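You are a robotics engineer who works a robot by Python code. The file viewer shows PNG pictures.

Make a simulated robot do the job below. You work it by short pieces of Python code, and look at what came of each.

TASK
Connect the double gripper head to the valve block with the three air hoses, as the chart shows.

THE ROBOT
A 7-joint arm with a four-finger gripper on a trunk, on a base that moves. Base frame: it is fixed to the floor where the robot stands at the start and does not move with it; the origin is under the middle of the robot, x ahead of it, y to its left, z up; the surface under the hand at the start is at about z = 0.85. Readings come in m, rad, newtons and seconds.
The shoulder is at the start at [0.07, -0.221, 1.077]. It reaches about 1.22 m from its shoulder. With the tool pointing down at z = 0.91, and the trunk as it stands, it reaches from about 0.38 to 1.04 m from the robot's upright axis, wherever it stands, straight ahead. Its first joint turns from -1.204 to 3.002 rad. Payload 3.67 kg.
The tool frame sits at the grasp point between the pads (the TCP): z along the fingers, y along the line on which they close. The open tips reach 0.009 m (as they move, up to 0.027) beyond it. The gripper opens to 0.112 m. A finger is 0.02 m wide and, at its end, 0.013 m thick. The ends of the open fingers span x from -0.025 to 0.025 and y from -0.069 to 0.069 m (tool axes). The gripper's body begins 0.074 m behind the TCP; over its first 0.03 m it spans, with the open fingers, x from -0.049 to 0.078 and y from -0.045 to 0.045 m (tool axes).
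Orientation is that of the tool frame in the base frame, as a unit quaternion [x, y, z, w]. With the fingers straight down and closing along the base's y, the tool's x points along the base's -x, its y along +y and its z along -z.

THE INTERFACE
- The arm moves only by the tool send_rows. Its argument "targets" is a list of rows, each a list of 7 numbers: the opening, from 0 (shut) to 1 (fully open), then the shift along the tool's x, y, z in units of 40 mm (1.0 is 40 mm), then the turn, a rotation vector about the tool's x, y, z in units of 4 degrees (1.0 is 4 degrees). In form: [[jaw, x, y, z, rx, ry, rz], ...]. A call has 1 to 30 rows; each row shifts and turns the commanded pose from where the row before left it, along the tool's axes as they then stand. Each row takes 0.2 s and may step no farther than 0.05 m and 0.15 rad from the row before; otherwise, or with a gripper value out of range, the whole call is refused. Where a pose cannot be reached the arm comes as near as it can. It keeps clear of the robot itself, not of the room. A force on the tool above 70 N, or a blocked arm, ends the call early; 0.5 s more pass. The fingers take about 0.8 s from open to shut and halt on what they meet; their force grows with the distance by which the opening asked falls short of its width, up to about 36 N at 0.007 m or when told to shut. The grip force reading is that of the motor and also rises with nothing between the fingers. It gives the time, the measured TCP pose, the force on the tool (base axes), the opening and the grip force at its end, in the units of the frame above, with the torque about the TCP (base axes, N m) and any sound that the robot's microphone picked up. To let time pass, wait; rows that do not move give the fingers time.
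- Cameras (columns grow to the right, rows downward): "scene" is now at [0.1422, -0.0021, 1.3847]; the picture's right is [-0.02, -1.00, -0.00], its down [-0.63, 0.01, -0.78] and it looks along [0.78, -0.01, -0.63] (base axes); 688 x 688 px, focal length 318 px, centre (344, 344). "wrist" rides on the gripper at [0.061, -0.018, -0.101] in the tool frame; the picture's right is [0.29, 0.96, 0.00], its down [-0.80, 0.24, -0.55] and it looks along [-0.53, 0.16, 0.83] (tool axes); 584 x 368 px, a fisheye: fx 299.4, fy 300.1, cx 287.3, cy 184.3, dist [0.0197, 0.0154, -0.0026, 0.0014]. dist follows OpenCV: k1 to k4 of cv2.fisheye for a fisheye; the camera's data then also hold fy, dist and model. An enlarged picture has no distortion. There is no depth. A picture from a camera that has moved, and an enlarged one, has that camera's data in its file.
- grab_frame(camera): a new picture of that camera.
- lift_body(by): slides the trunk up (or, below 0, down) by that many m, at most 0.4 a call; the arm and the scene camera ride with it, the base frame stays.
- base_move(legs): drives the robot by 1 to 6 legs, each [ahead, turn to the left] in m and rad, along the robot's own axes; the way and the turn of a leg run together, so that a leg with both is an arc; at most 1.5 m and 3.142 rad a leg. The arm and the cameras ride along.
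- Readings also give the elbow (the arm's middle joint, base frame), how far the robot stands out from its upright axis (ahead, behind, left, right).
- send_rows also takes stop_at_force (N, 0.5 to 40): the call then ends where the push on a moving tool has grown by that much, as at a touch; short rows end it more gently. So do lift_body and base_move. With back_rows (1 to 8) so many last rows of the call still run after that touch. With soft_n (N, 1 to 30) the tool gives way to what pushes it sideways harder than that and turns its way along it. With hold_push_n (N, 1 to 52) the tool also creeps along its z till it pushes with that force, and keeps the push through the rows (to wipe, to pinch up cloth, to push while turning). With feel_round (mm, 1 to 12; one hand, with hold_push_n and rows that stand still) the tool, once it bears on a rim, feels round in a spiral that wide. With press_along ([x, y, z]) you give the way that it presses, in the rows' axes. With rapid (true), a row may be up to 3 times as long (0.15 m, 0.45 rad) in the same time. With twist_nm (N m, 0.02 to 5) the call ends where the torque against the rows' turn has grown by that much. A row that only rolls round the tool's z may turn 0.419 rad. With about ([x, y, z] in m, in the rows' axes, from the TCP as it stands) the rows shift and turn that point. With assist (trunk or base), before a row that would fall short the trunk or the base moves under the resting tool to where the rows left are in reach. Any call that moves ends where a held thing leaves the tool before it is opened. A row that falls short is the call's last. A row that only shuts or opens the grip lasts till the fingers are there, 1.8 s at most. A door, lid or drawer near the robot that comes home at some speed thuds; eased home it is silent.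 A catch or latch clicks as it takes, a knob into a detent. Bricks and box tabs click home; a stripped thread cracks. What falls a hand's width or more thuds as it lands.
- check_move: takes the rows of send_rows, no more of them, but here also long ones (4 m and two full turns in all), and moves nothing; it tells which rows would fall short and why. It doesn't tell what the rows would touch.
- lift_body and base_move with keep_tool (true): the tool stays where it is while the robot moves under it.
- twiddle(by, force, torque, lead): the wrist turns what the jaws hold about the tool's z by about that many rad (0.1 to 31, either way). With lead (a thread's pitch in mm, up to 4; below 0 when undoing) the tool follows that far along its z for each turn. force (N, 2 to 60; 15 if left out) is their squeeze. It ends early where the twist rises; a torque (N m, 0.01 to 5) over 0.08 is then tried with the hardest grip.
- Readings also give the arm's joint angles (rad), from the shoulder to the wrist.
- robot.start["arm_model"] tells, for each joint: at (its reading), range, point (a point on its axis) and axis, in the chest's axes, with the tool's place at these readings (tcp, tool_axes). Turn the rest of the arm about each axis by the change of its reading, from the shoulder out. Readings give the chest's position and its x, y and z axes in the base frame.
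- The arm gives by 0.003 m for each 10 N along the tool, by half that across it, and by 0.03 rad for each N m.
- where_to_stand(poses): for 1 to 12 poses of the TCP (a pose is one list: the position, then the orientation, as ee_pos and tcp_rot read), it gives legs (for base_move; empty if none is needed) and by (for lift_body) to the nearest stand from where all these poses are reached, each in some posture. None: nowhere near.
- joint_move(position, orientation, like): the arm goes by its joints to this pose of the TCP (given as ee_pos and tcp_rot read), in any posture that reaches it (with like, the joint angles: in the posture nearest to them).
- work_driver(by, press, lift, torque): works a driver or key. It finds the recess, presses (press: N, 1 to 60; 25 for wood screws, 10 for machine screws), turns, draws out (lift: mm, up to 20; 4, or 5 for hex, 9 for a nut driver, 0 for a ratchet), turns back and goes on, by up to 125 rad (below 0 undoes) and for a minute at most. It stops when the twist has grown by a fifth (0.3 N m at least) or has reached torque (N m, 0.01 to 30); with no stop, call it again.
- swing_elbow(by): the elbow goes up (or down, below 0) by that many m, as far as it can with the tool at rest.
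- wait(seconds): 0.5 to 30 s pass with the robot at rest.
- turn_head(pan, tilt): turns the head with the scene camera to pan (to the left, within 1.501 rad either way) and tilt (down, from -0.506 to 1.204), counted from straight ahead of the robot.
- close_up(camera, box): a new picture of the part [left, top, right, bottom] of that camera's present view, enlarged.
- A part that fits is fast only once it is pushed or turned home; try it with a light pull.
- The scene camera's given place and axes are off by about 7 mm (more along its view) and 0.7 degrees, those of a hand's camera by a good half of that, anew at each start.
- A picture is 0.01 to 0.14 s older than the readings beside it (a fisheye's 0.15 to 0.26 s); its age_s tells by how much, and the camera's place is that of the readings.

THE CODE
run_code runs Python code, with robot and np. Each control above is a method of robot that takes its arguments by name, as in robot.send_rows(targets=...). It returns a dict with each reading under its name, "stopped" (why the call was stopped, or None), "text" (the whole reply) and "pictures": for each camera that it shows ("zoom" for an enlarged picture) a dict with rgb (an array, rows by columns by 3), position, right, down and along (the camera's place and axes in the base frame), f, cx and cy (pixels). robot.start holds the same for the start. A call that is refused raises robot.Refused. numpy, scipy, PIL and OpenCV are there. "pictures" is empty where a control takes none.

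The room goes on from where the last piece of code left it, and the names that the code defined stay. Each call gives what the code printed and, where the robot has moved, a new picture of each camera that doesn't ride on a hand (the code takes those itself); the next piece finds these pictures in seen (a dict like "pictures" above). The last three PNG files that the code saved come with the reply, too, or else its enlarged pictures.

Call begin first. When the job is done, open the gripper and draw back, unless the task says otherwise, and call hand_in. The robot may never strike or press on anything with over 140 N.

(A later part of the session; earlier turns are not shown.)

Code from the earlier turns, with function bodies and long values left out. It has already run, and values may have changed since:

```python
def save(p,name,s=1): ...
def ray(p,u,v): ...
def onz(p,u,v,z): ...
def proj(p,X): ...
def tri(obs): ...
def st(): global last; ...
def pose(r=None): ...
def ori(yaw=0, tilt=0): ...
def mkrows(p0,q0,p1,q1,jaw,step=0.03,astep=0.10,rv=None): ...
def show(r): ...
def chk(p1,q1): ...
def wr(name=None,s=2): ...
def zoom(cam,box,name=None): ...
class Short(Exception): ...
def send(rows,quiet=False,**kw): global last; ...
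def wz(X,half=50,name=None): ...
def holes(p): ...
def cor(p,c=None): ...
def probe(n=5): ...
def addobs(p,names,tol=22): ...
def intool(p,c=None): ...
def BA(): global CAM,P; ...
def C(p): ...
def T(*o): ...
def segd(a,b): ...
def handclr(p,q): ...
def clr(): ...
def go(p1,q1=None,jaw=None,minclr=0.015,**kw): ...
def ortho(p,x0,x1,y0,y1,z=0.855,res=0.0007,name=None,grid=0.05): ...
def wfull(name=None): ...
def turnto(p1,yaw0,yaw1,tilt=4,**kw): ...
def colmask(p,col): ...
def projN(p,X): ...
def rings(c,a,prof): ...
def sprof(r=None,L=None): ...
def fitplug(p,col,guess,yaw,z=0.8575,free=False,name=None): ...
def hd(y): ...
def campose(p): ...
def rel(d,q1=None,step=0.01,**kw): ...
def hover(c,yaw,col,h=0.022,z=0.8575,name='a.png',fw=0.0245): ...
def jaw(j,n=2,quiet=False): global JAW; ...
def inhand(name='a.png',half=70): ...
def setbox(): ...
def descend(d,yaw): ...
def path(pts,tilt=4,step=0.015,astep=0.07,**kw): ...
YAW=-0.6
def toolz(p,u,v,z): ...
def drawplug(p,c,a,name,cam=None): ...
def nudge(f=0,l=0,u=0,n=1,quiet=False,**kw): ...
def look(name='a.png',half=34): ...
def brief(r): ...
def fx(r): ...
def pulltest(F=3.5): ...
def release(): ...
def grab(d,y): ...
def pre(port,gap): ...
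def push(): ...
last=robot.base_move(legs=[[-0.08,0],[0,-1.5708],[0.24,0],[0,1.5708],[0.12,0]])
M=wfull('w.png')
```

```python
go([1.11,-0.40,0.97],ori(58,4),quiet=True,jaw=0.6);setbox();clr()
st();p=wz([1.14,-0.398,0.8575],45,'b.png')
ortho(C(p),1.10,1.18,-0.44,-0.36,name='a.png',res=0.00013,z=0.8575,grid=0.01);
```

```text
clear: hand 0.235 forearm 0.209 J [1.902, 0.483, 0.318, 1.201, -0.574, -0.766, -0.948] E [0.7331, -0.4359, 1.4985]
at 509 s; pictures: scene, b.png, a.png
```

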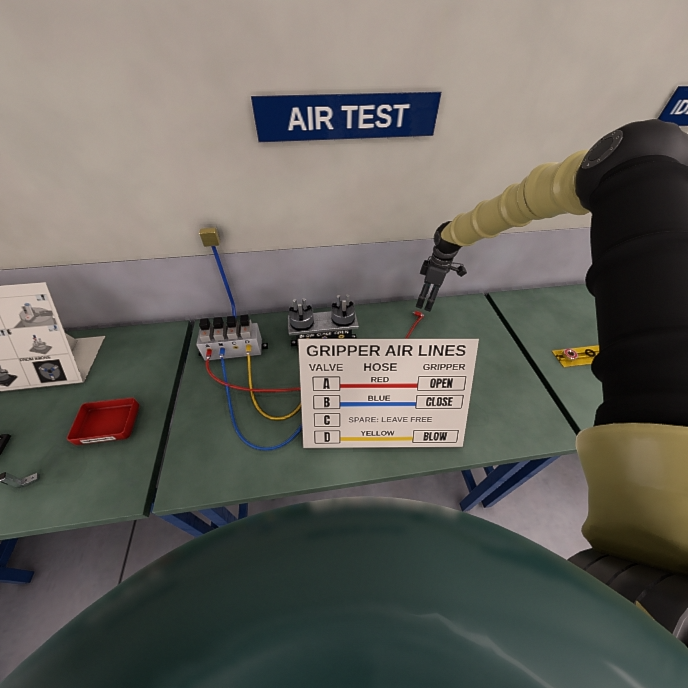

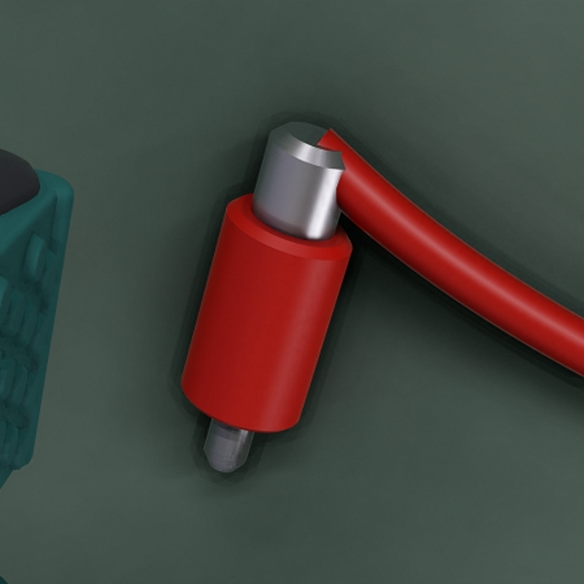

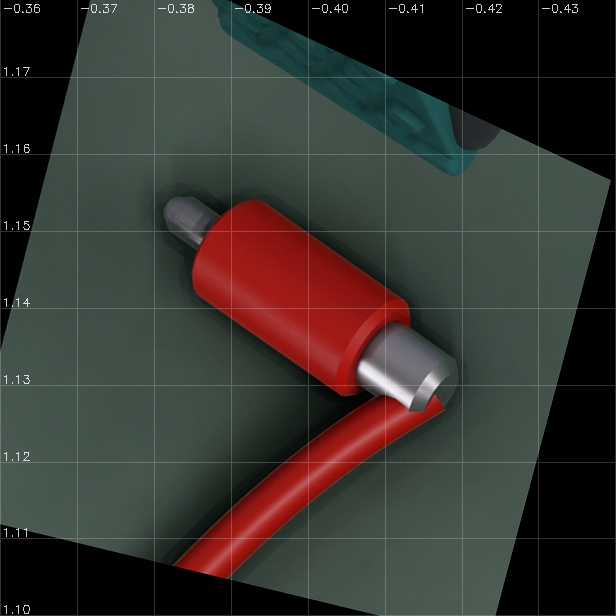

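```python
R2=np.array([1.1415,-0.399,0.8575]);R2y=56.5
jaw(0.23,quiet=True);setbox()
t=R2+hd(R2y)*0.022
go([t[0],t[1],0.90],ori(R2y,4),quiet=True,step=0.015);clr()
st();p=wz(R2,60,'b.png')
r=go([t[0],t[1],0.875],step=0.005,stop_at_force=3,quiet=True);print(pose()[0])
if r['stopped']: rel([0,0,0.001],quiet=True)
wz(R2,60,'a.png');
```

```text
clear: hand 0.278 forearm 0.171 J [1.717, 0.405, 0.375, 0.965, -0.52, -0.805, -0.967] E [0.763, -0.3961, 1.4167]
t 513.8 p [ 1.1533 -0.3819  0.879 ] -x [0.553 0.831 0.063] z [ 0.036  0.051 -0.998] F [0.9, 0.1, -0.1] T [0.02, 0.02, 0.02] w 0.026 g 0.1 stop stopped in row 6: the force on the tool changed by as much as was asked; the commanded pose now lies on the row's line, as far along as the tool got
    ["joints allow a turn about the tool's z of: [4.538, -2.269]", "stopped in row 6: the force on the tool changed by as much as was asked; the commanded pose now lies on the row's line, as far along as the tool got"]
[ 1.1533 -0.3819  0.879 ]
at 514 s; pictures: scene, b.png, a.png
```

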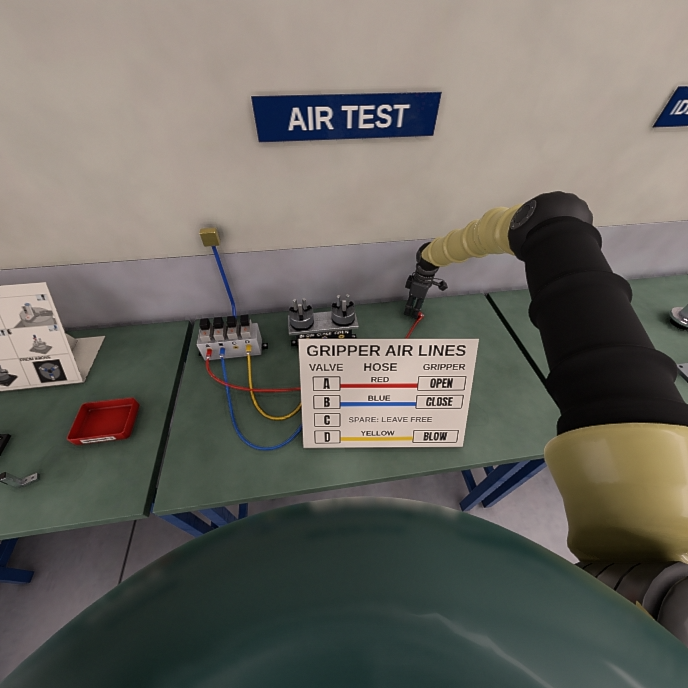

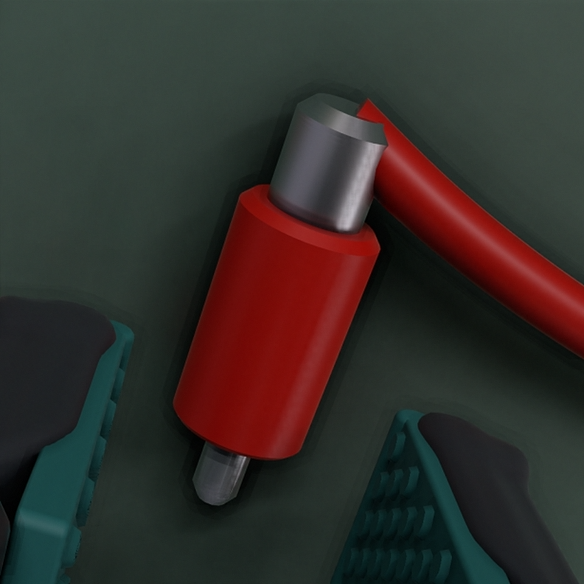

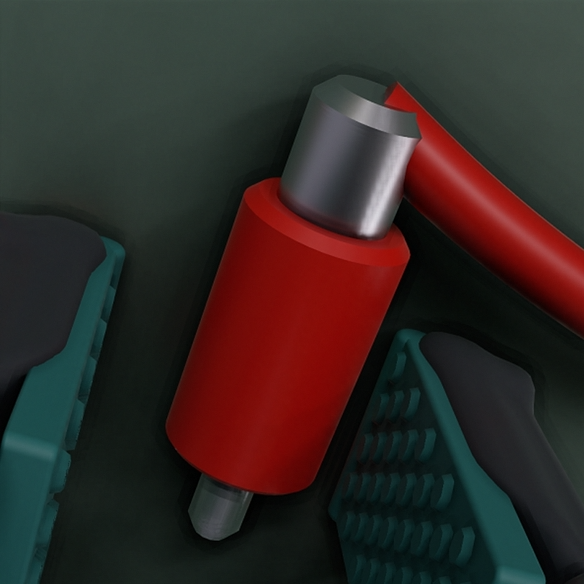

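```python
jaw(0,3,quiet=True);print(last['gripper_width']);setbox()
rel([0,0,0.012],quiet=True)
pts=[]
for (fx_,fy_),yy in [((1.10,-0.432),35),((1.08,-0.445),0),((1.075,-0.448),-30),((1.072,-0.45),-57)]:
    t=np.array([fx_,fy_,0])+hd(yy)*0.044;pts.append((t[0],t[1],0.893,yy))
path(pts,step=0.008,astep=0.07)
go([t[0],t[1],0.879],step=0.004,stop_at_force=3,quiet=True)
jaw(0.23,3,quiet=True);setbox()
rel([0,0,0.03],quiet=True)
cn=np.array([1.072,-0.45,0.8575])+hd(-57)*0.022
d,y2,c2=hover(cn,-57,'r');clr();wr('w.png');
```

```text
0.0148
t 522.6 p [ 1.0971 -0.4878  0.8931] -x [ 0.547 -0.834  0.072] z [ 0.04  -0.06  -0.997] F [-0.5, 0.1, 0.5] T [0.04, -0.01, 0.03] w 0.0148 g 36.4 stop None
    ["joints allow a turn about the tool's z of: [2.793, -4.189]"]
clear: hand 0.228 forearm 0.172 J [1.803, 0.291, -0.113, 1.101, -0.003, -0.634, 0.681] E [0.7735, -0.3559, 1.4608]
t 524.2 p [ 1.0951 -0.4845  0.8798] -x [ 0.549 -0.833  0.071] z [ 0.038 -0.059 -0.998] F [0.3, 0.4, 1.1] T [0.03, 0.05, -0.01] w 0.0148 g 35.7 stop stopped in row 4: the force on the tool changed by as much as was asked; the commanded pose now lies on the row's line, as far along as the tool got
    ["joints allow a turn about the tool's z of: [2.793, -4.189]", "stopped in row 4: the force on the tool changed by as much as was asked; the commanded pose now lies on the row's line, as far along as the tool got"]
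plug centre [ 1.0841 -0.4677  0.8575] yaw -56.1 [] rms px 2.80
needed shift [-0.0006 -0.0001 -0.0231] yaw -56.05584886336177
clear: hand 0.194 forearm 0.169 J [1.871, 0.244, -0.127, 1.253, 0.009, -0.557, 0.717] E [0.7741, -0.3329, 1.4978]
at 528 s; pictures: scene, a.png, w.png
```

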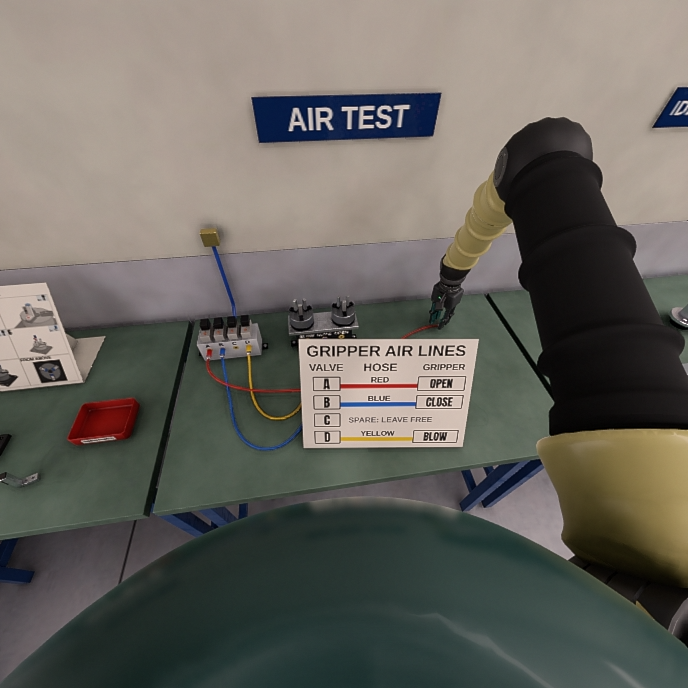

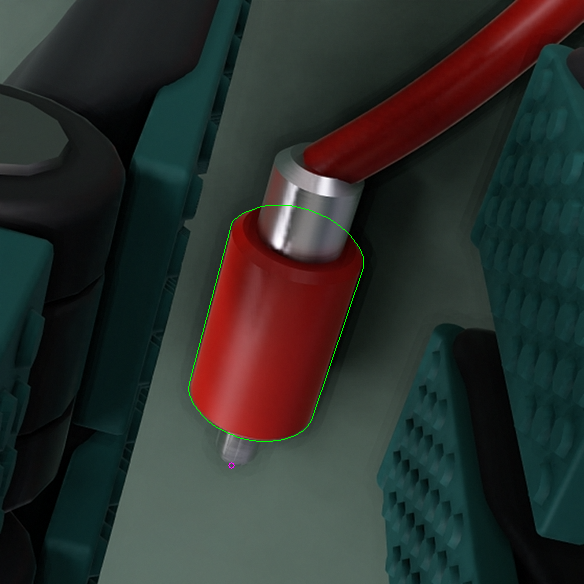

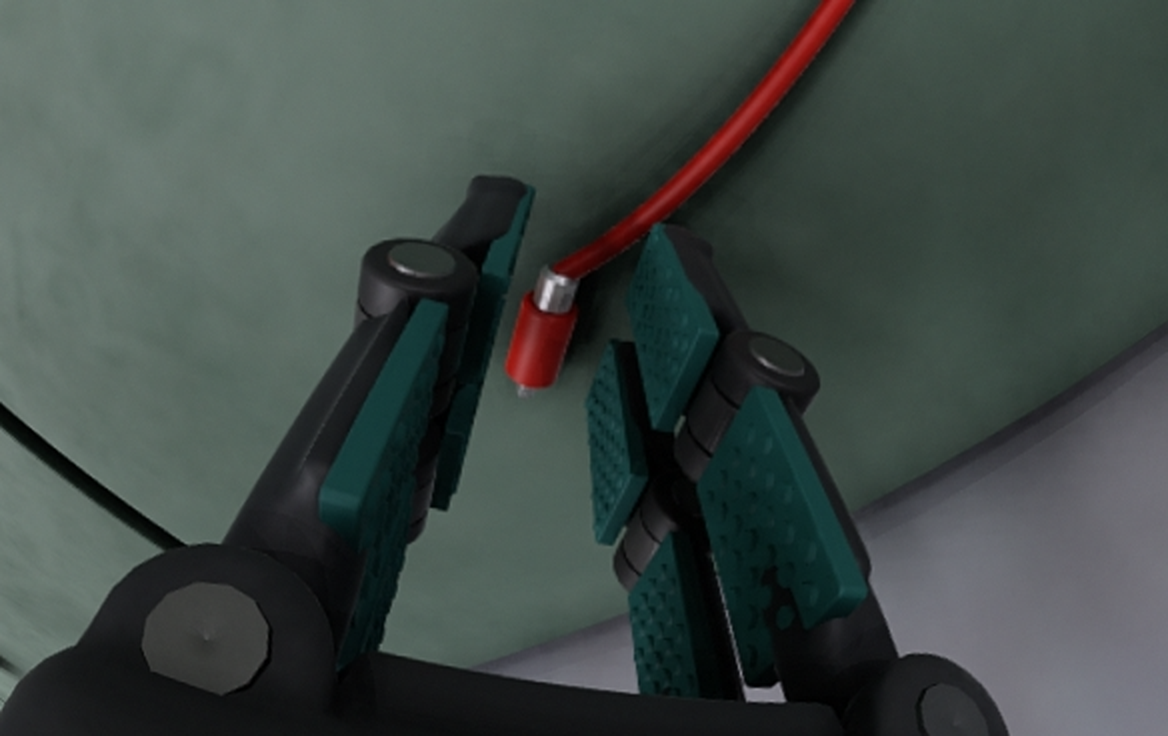

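```python
d,y2,c2=hover(c2,y2,'r',fw=-0.0135,name=None)
descend(d,y2);jaw(0,3,quiet=True);print(last['gripper_width']);setbox()
rel([0,0,0.012],quiet=True)
fe=c2-hd(y2)*0.022+[0.0,-0.003,0];yn=-93
pts=[]
for yy in(-75,yn):
    t=fe+hd(yy)*(0.022+0.0135);pts.append((t[0],t[1],0.892,yy))
path(pts,step=0.005,astep=0.07)
go([t[0],t[1],0.879],step=0.004,stop_at_force=3,quiet=True)
jaw(0.25,3,quiet=True);setbox()
rel([0,0,0.03],quiet=True)
d,y2,c2=hover(fe+hd(yn)*0.022,yn,'r');clr();wr('w.png');
```

```text
plug centre [ 1.0836 -0.4685  0.8575] yaw -55.8 [] rms px 1.89
needed shift [-0.0012  0.0014 -0.0204] yaw -55.84679378162399
t 531.6 p [ 1.0901 -0.4782  0.8794] -x [ 0.566 -0.821  0.073] z [ 0.047 -0.056 -0.997] F [0.3, 0.2, 0.2] T [-0.02, 0.0, 0.02] w 0.0256 g 0.0 stop stopped in row 5: the force on the tool changed by as much as was asked; the commanded pose now lies on the row's line, as far along as the tool got
    ["joints allow a turn about the tool's z of: [2.793, -4.189]", "stopped in row 5: the force on the tool changed by as much as was asked; the commanded pose now lies on the row's line, as far along as the tool got"]
0.015
t 536.1 p [ 1.0692 -0.488   0.892 ] -x [-0.058 -0.996  0.066] z [-0.003 -0.066 -0.998] F [0.0, 0.5, -0.1] T [-0.03, -0.01, -0.02] w 0.015 g 35.8 stop None
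    ["joints allow a turn about the tool's z of: [2.269, -4.887]"]
clear: hand 0.232 forearm 0.166 J [1.812, 0.209, -0.255, 1.168, 0.223, -0.641, 1.183] E [0.7842, -0.3185, 1.466]
t 537.7 p [ 1.0702 -0.4888  0.879 ] -x [-0.055 -0.996  0.066] z [-0.003 -0.066 -0.998] F [0.7, 0.0, 0.1] T [0.01, -0.01, 0.01] w 0.015 g 35.5 stop stopped in row 4: the force on the tool changed by as much as was asked; the commanded pose now lies on the row's line, as far along as the tool got
    ["joints allow a turn about the tool's z of: [2.269, -4.887]", "stopped in row 4: the force on the tool changed by as much as was asked; the commanded pose now lies on the row's line, as far along as the tool got"]
plug centre [ 1.0706 -0.4756  0.8575] yaw -92.5 [] rms px 3.82
needed shift [ 0.0011  0.0002 -0.021 ] yaw -92.52341906706846
clear: hand 0.228 forearm 0.172 J [1.836, 0.157, -0.255, 1.215, 0.232, -0.627, 1.213] E [0.7858, -0.2941, 1.4811]
at 541 s; pictures: scene, a.png, w.png
```

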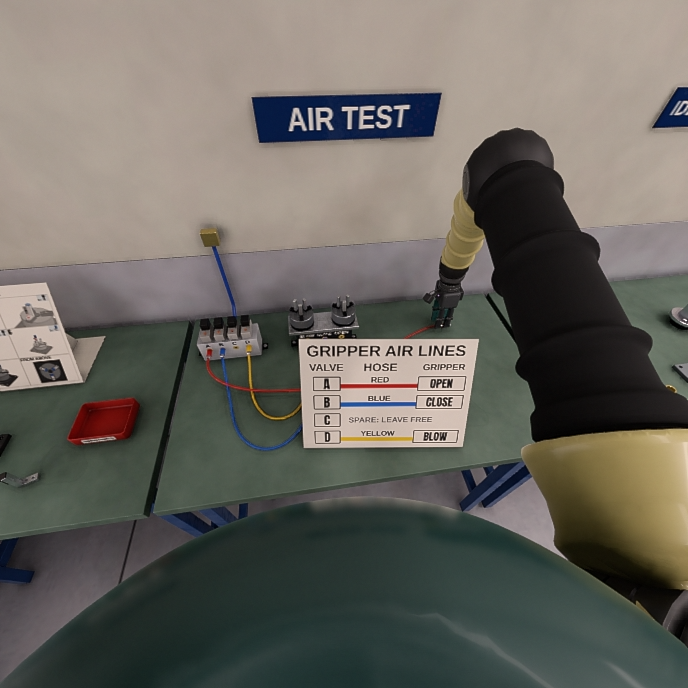

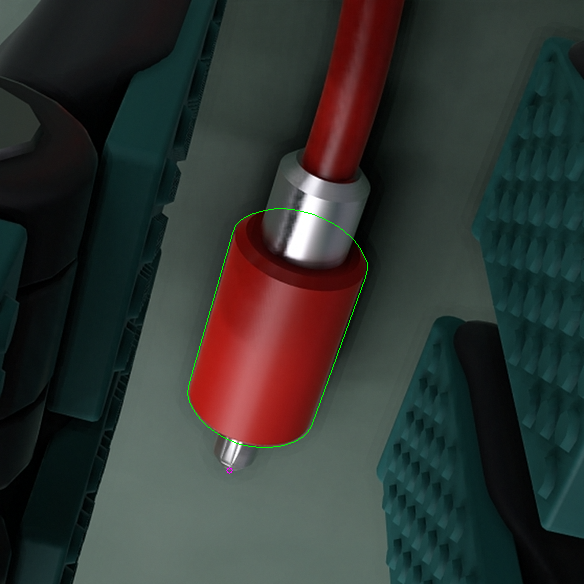

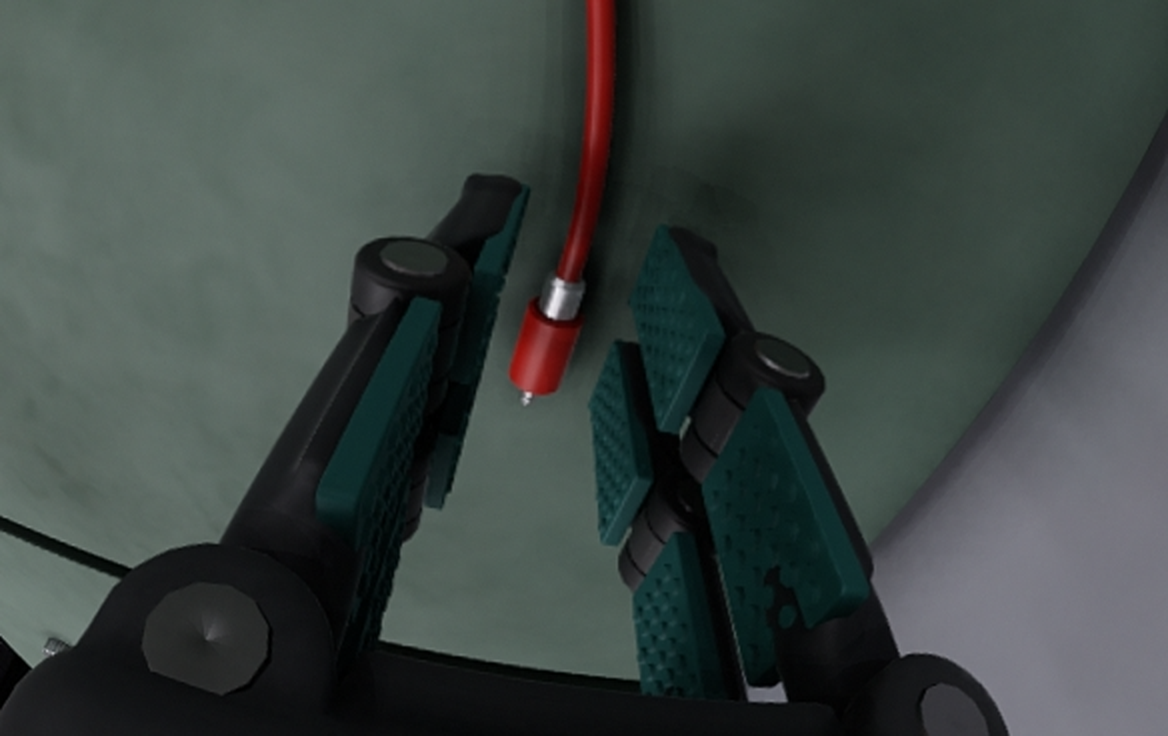

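```python
SA=zoom('scene',[180,290,500,470])
ZP=grab(d,y2);I1=inhand('a.png')
path([(1.06,-0.42,0.96,-75),(1.02,-0.32,0.99,-35),(0.975,-0.21,0.99,YAW)],step=0.01,astep=0.06)
zoom('scene',[180,290,500,470],'b.png')
path([(0.975,-0.10,0.97,YAW)],step=0.008)
zoom('scene',[180,290,500,470],'c.png');
```

```text
pick z 0.8787 w 0.0149
t 552.4 p [ 0.974  -0.2087  0.9876] -x [ 0.997 -0.008  0.074] z [ 0.074 -0.    -0.997] F [-0.6, 0.2, 0.0] T [-0.01, 0.05, 0.0] w 0.0149 g 35.9 stop None
    ["joints allow a turn about the tool's z of: [3.84, -3.84]"]
clear: hand 0.055 forearm 0.118 J [2.149, 0.086, 0.068, 1.752, -0.311, -0.339, 0.257] E [0.7379, -0.2476, 1.6351]
t 555.6 p [ 0.9763 -0.0998  0.9684] -x [ 0.997 -0.008  0.074] z [ 0.074 -0.    -0.997] F [-0.3, 0.0, 0.0] T [0.01, -0.02, 0.0] w 0.0149 g 36.2 stop None
    ["joints allow a turn about the tool's z of: [2.443, -4.014]"]
clear: hand 0.041 forearm 0.096 J [2.108, -0.079, 0.131, 1.712, -0.255, -0.333, 0.375] E [0.7459, -0.1564, 1.6197]
at 556 s; pictures: scene, a.png, b.png, c.png
```

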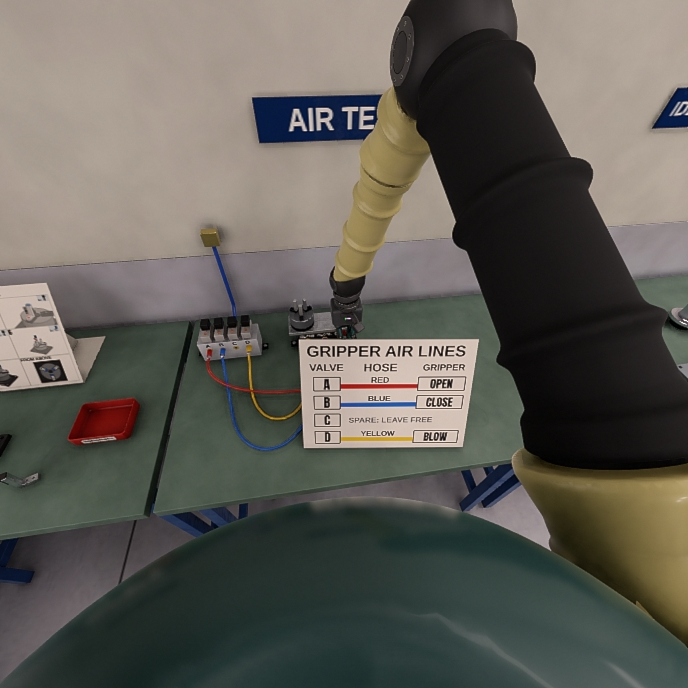

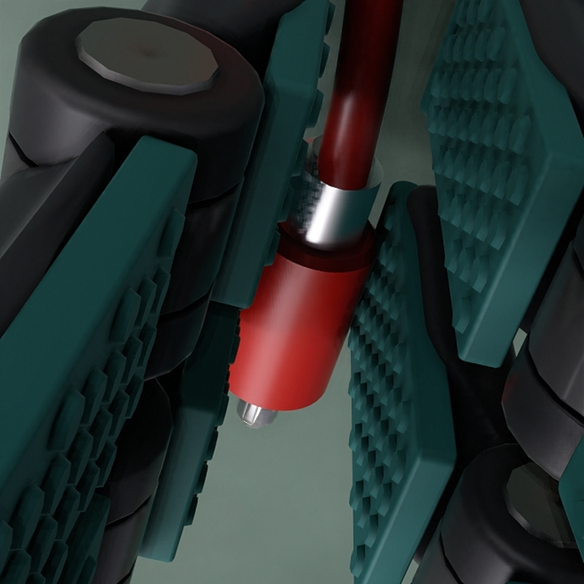

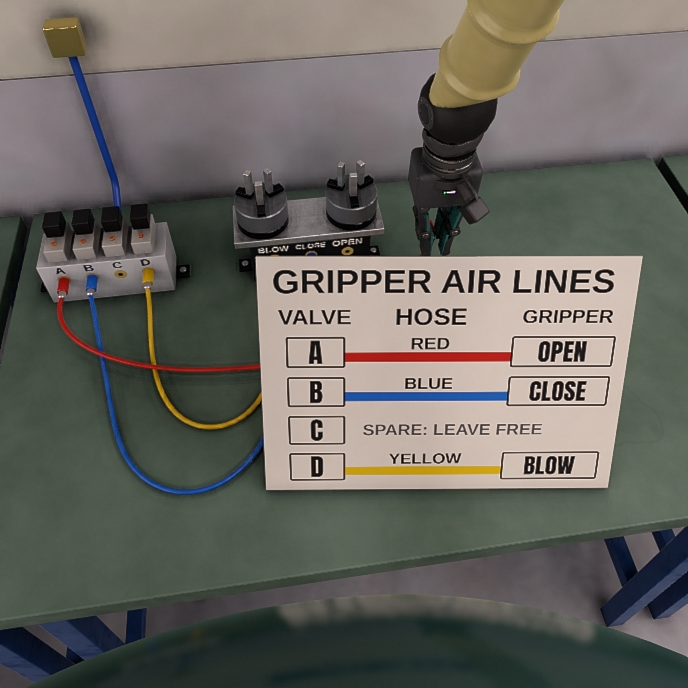

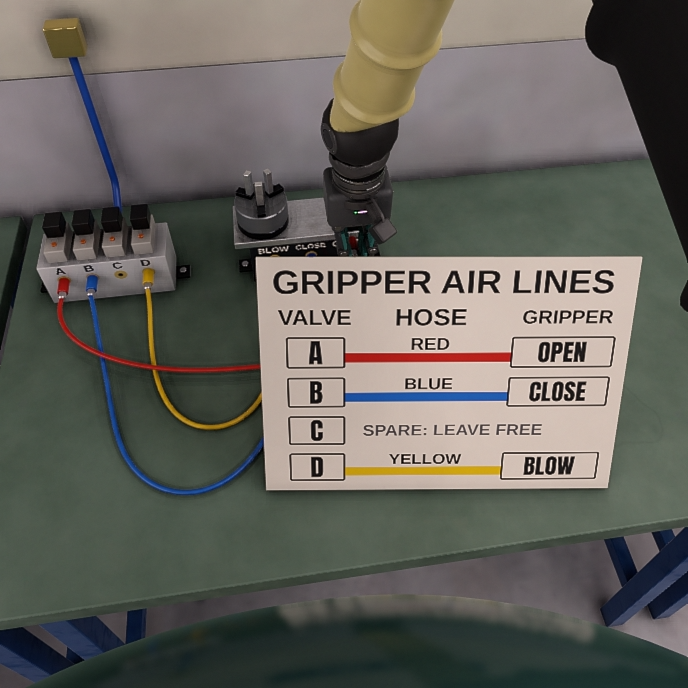

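```python
TIP=np.array([-0.0445,0.0005,0.025])
t=pre('OPEN',0.007);t[2]=0.9215;print(t)
path([(0.976,-0.0974,0.935,YAW),(t[0],t[1],t[2],YAW)],step=0.006,stop_at_force=6)
st();wr('w.png');L=look('b.png')
```

```text
[ 0.9796 -0.0973  0.9215]
t 557.9 p [ 0.9799 -0.0979  0.9217] -x [ 0.998 -0.018  0.066] z [ 0.066 -0.005 -0.998] F [1.0, -0.7, 0.0] T [0.0, -0.02, 0.0] w 0.0149 g 36.4 stop None
    ["joints allow a turn about the tool's z of: [3.491, -4.014]"]
clear: hand 0.063 forearm 0.081 J [2.025, -0.094, 0.115, 1.658, -0.25, -0.309, 0.379] E [0.7635, -0.1508, 1.5771]
at 558 s; pictures: scene, w.png, b.png
```

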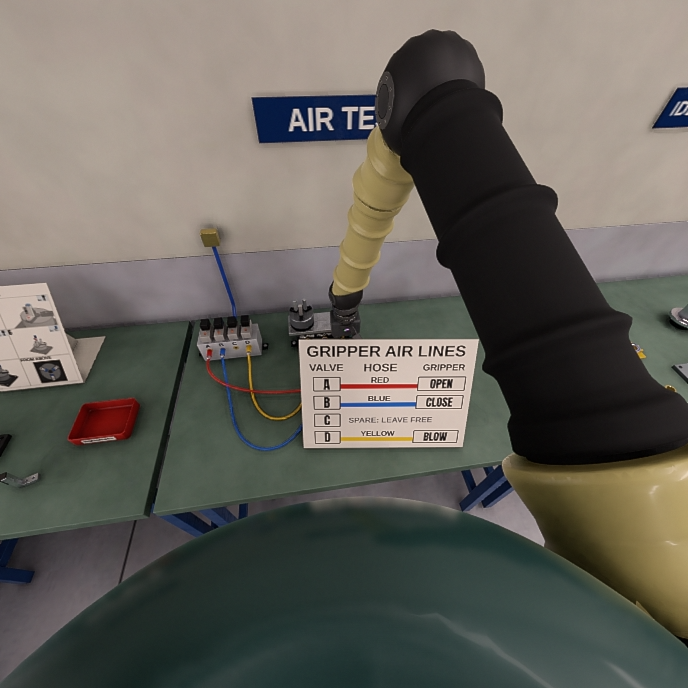

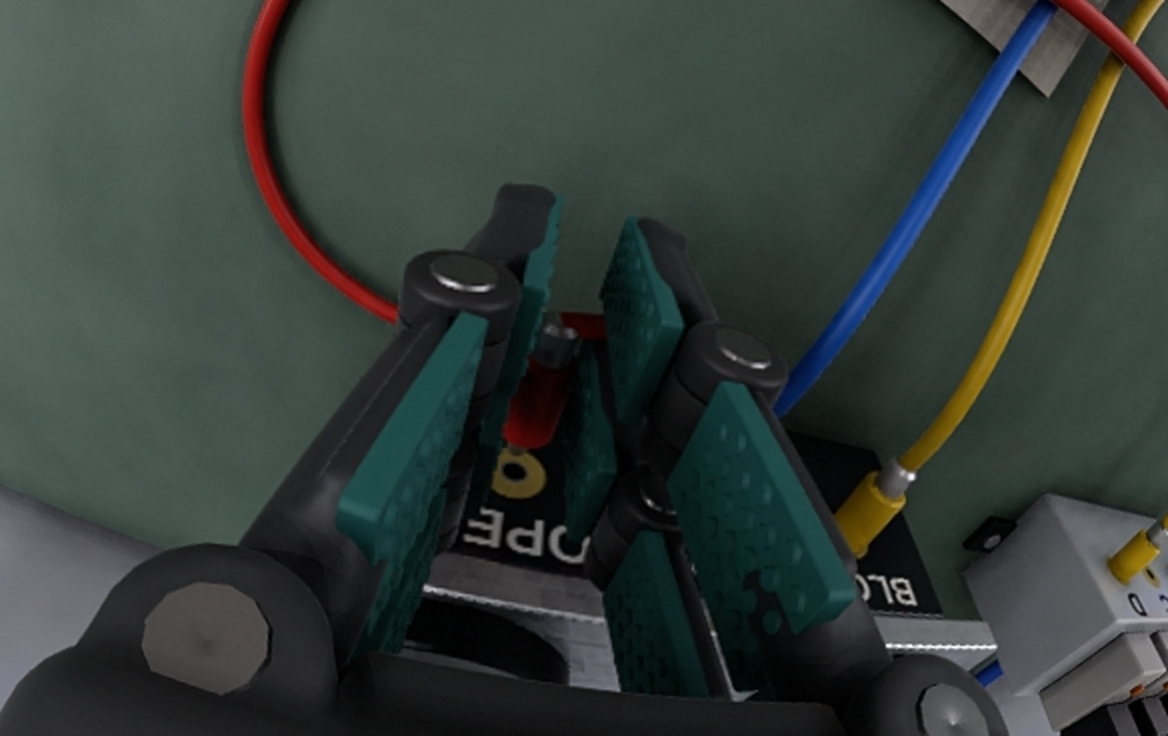

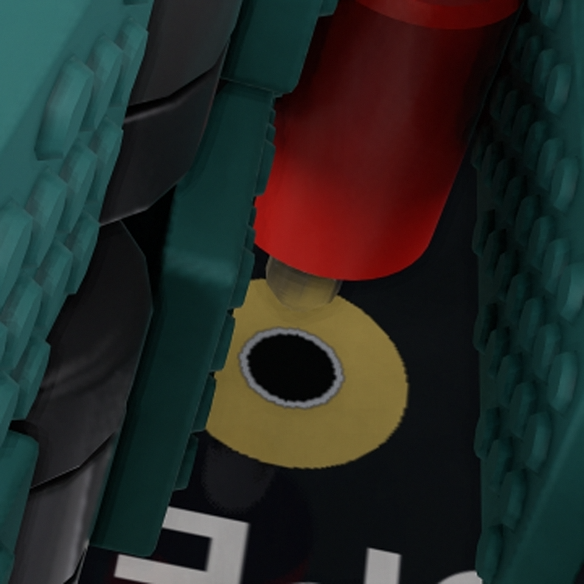

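```python
zoom('wrist',[200,90,380,270],'a.png')
rel([-0.003,0,0.05],step=0.008);
wr('w.png');zoom('wrist',[200,90,380,270],'b.png');
```

```text
t 560.2 p [ 0.9755 -0.0977  0.9708] -x [ 0.998 -0.018  0.066] z [ 0.066 -0.005 -0.998] F [0.2, -0.4, 0.2] T [0.01, -0.01, -0.01] w 0.0149 g 35.8 stop None
    ["joints allow a turn about the tool's z of: [2.443, -4.014]"]
at 560 s; pictures: scene, a.png, w.png, b.png
```

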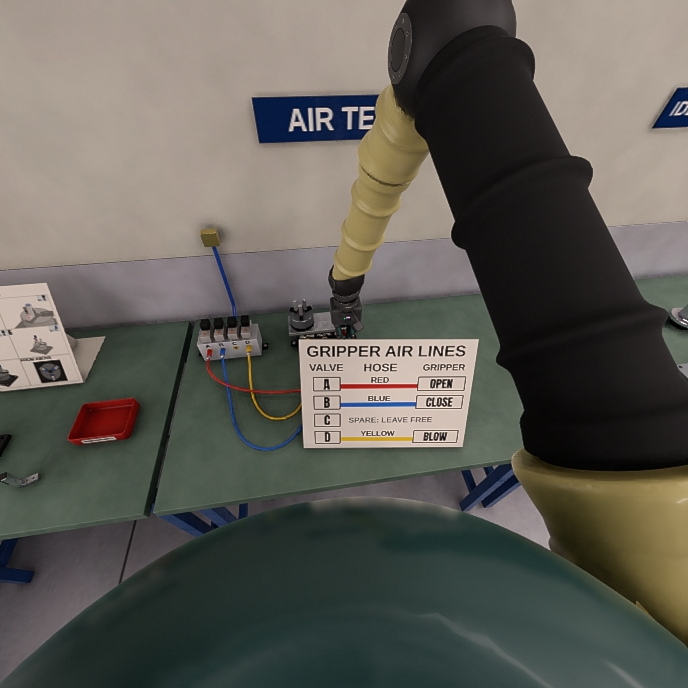

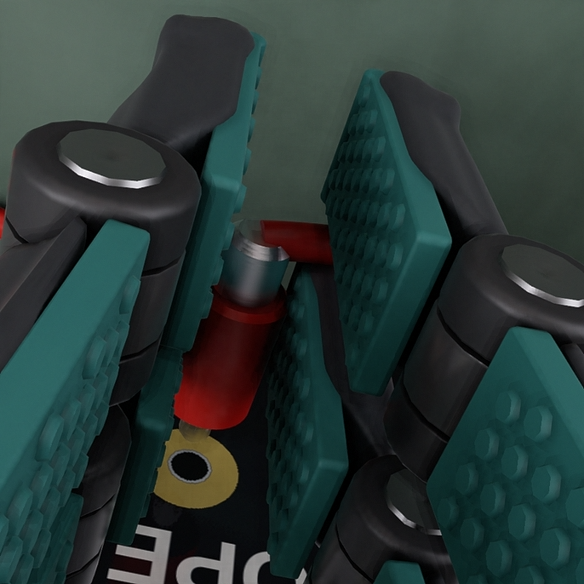

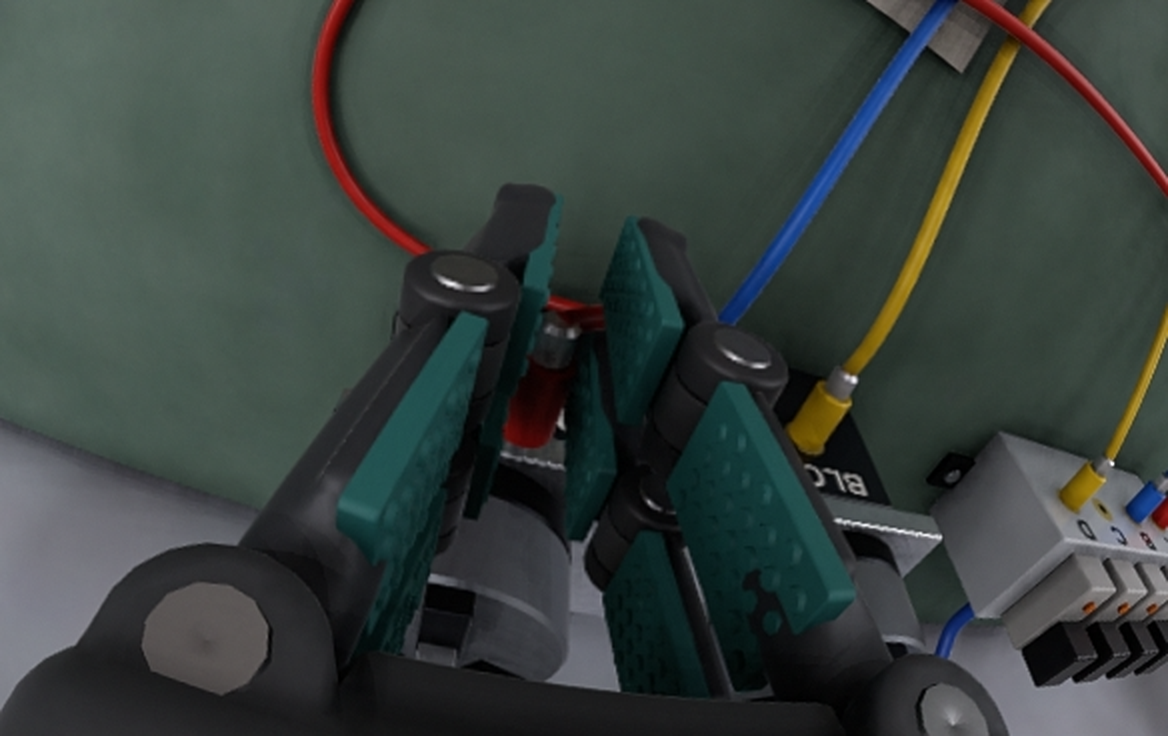

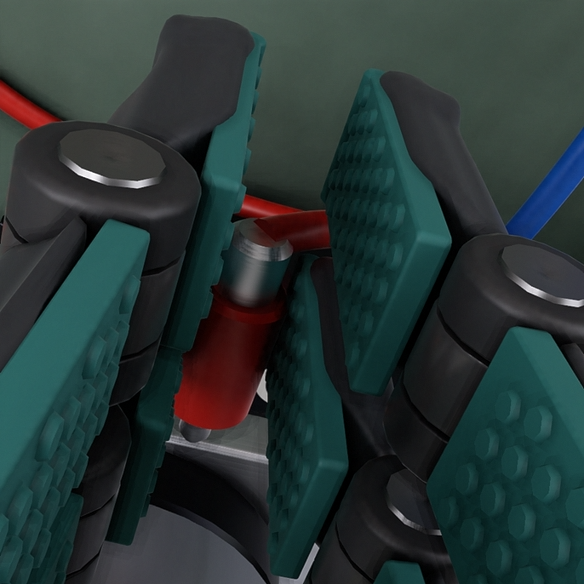

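```python
path([(0.975,-0.07,1.03,YAW),(0.975,0.07,1.05,YAW)],step=0.008)
wr('a.png');zoom('scene',[220,280,400,420],'b.png');
```

```text
t 566.1 p [0.9746 0.0716 1.0528] -x [ 0.998 -0.004  0.068] z [ 0.068 -0.002 -0.998] F [0.8, -1.4, -0.2] T [0.0, 0.0, 0.0] w 0.0149 g 36.1 stop None
    ["joints allow a turn about the tool's z of: [0.349, -4.189]"]
clear: hand 0.044 forearm 0.146 J [2.229, -0.278, 0.269, 1.635, -0.161, -0.508, 0.52] E [0.702, -0.051, 1.6605]
at 566 s; pictures: scene, a.png, b.png
```

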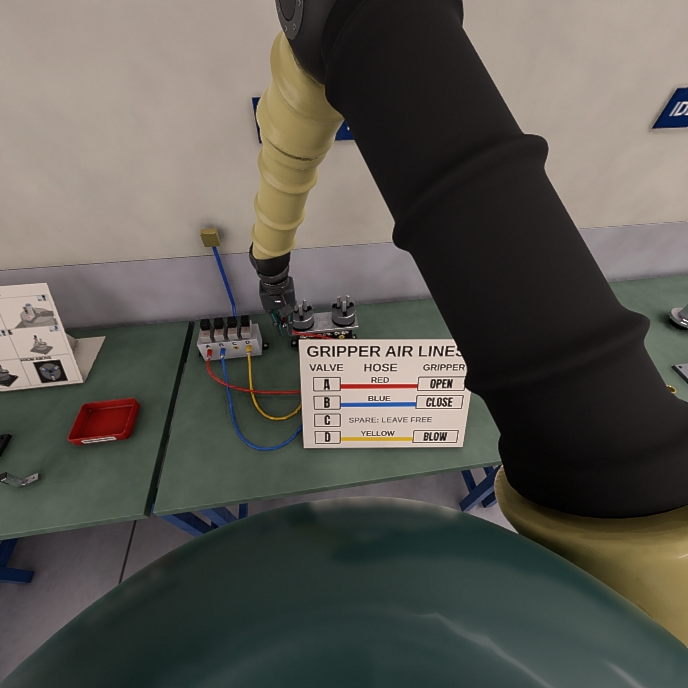

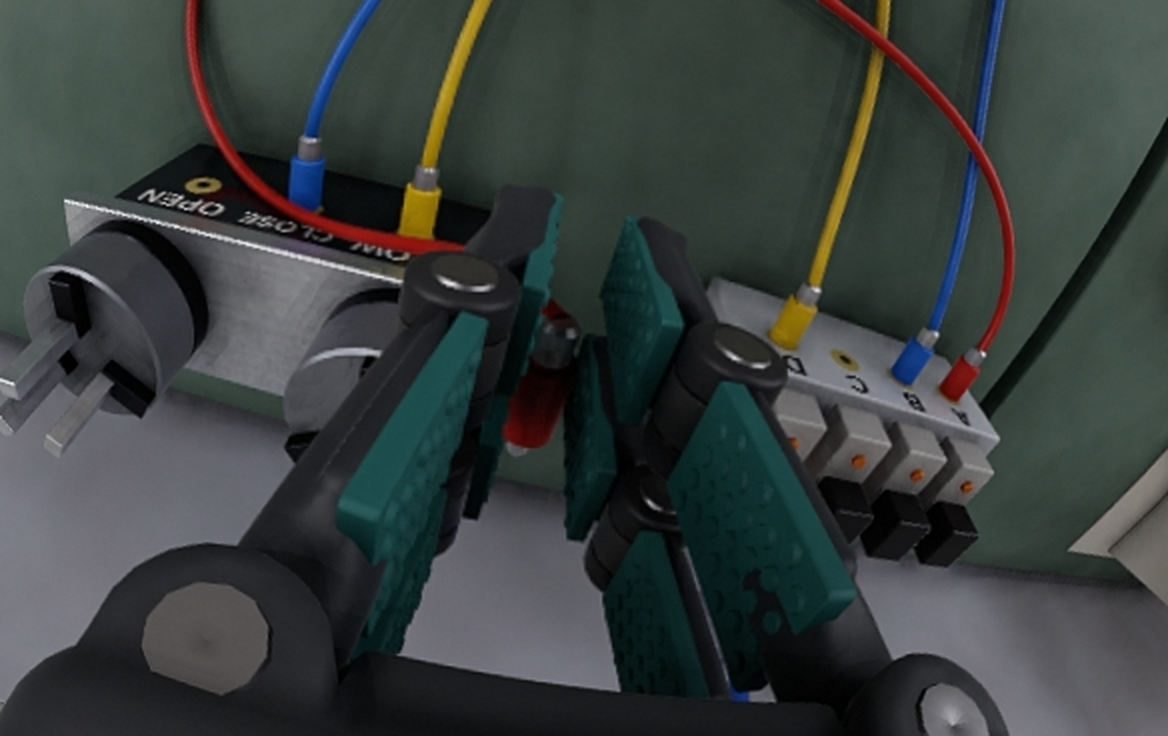

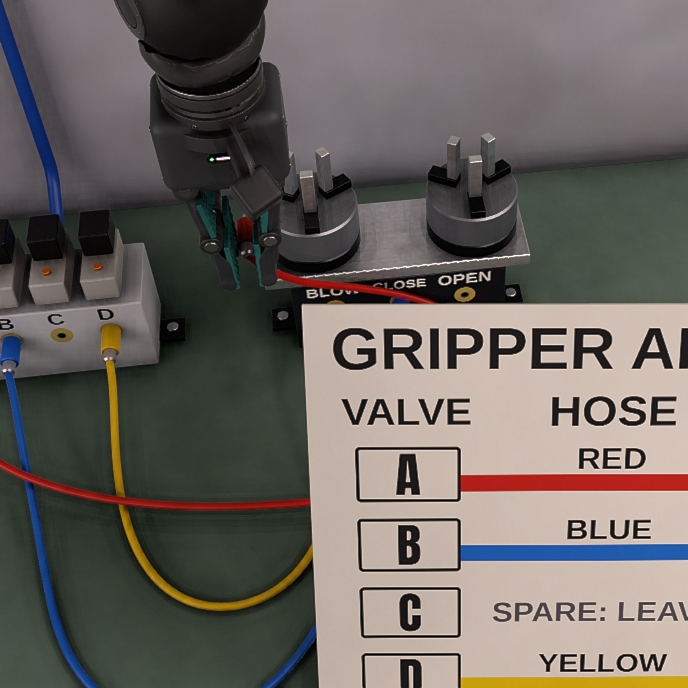

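```python
path([(0.975,0.0,0.99,YAW),(0.975,-0.05,0.965,YAW),(0.975,-0.0974,0.955,YAW)],step=0.006)
wr('a.png')
t=pre('OPEN',0.007);t[2]=0.9215
path([(0.976,-0.0974,0.935,YAW),(t[0],t[1],t[2],YAW)],step=0.006,stop_at_force=6)
st();wr('w.png');L=look('b.png')
```

```text
t 573.9 p [ 0.9766 -0.0995  0.9544] -x [ 0.998 -0.016  0.068] z [ 0.068  0.005 -0.998] F [0.1, 0.2, 0.1] T [-0.02, 0.03, 0.03] w 0.0149 g 35.5 stop None
    ["joints allow a turn about the tool's z of: [2.618, -4.014]"]
clear: hand 0.045 forearm 0.091 J [2.084, -0.073, 0.133, 1.698, -0.262, -0.328, 0.384] E [0.7523, -0.1583, 1.606]
t 575.7 p [ 0.9789 -0.0974  0.9206] -x [ 0.997 -0.006  0.072] z [ 0.072 -0.004 -0.997] F [0.3, 0.6, 0.4] T [0.0, 0.0, 0.03] w 0.0149 g 35.7 stop None
    ["joints allow a turn about the tool's z of: [3.491, -4.014]"]
clear: hand 0.062 forearm 0.079 J [2.026, -0.096, 0.117, 1.663, -0.264, -0.298, 0.386] E [0.7647, -0.152, 1.5783]
at 576 s; pictures: scene, a.png, w.png, b.png
```

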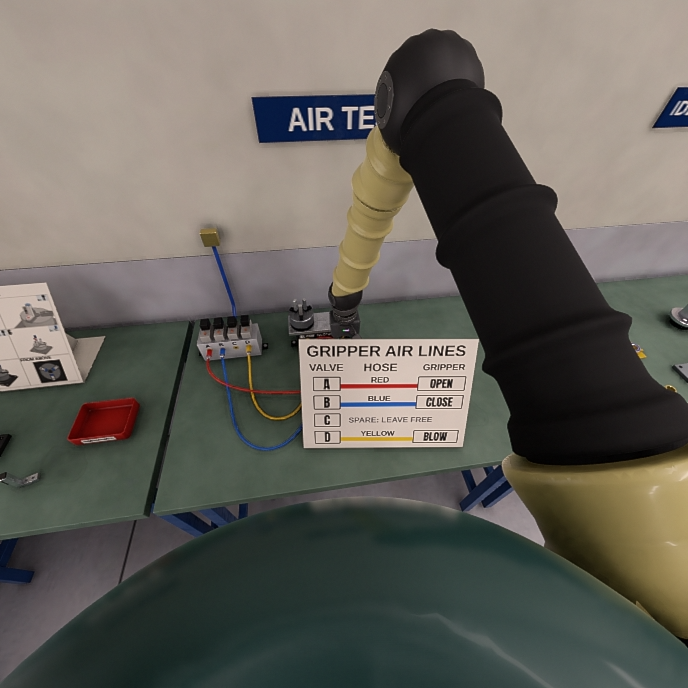

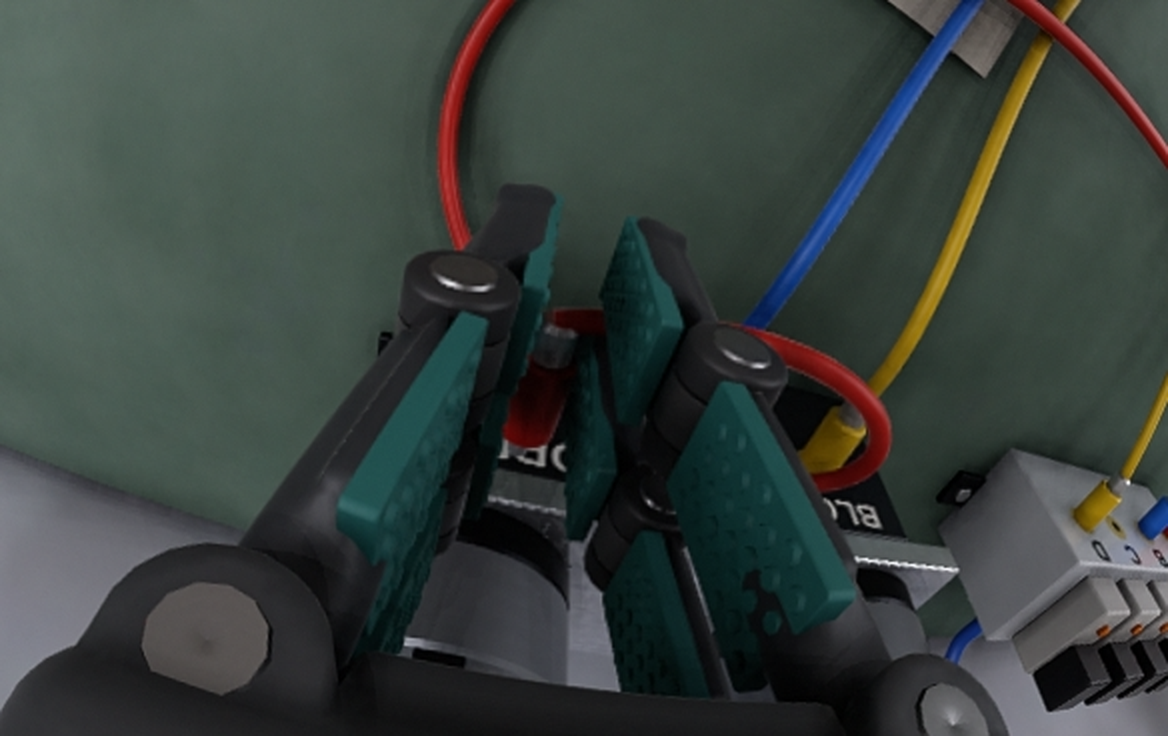

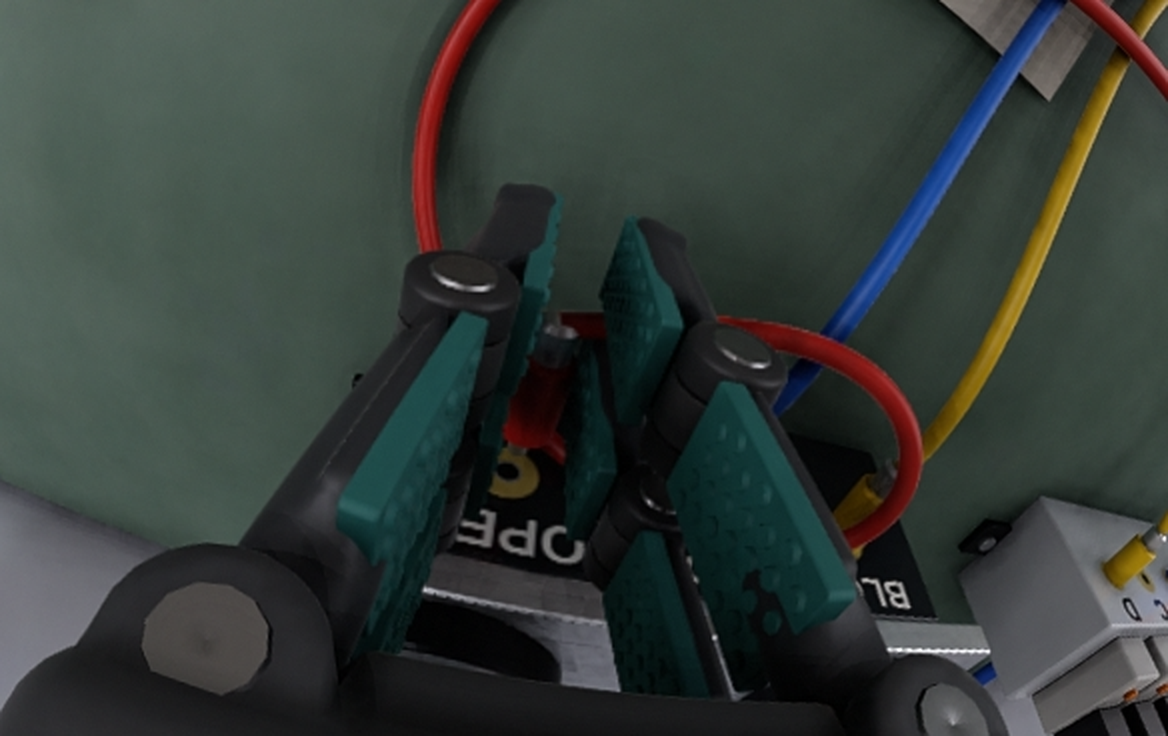

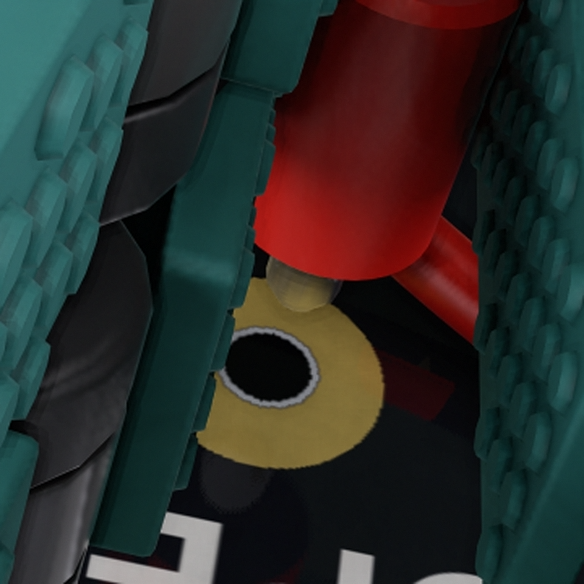

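```python
path([(0.975,-0.0974,0.955,YAW),(0.975,-0.04,0.975,YAW),(0.975,0.06,1.05,YAW),(0.975,0.03,1.18,YAW),(0.975,-0.08,1.25,YAW)],step=0.01)
wr('a.png');zoom('scene',[200,220,440,440],'b.png');
```

```text
t 587.4 p [ 0.9747 -0.0797  1.2504] -x [ 0.998 -0.014  0.066] z [ 0.066 -0.004 -0.998] F [0.7, 0.9, -0.4] T [0.04, 0.01, 0.01] w 0.0149 g 35.9 stop None
    ["joints allow a turn about the tool's z of: [1.222, -4.014]"]
clear: hand 0.157 forearm 0.326 J [2.525, -0.003, 0.243, 1.763, -0.229, -0.726, 0.375] E [0.6128, -0.1925, 1.7845]
at 587 s; pictures: scene, a.png, b.png
```

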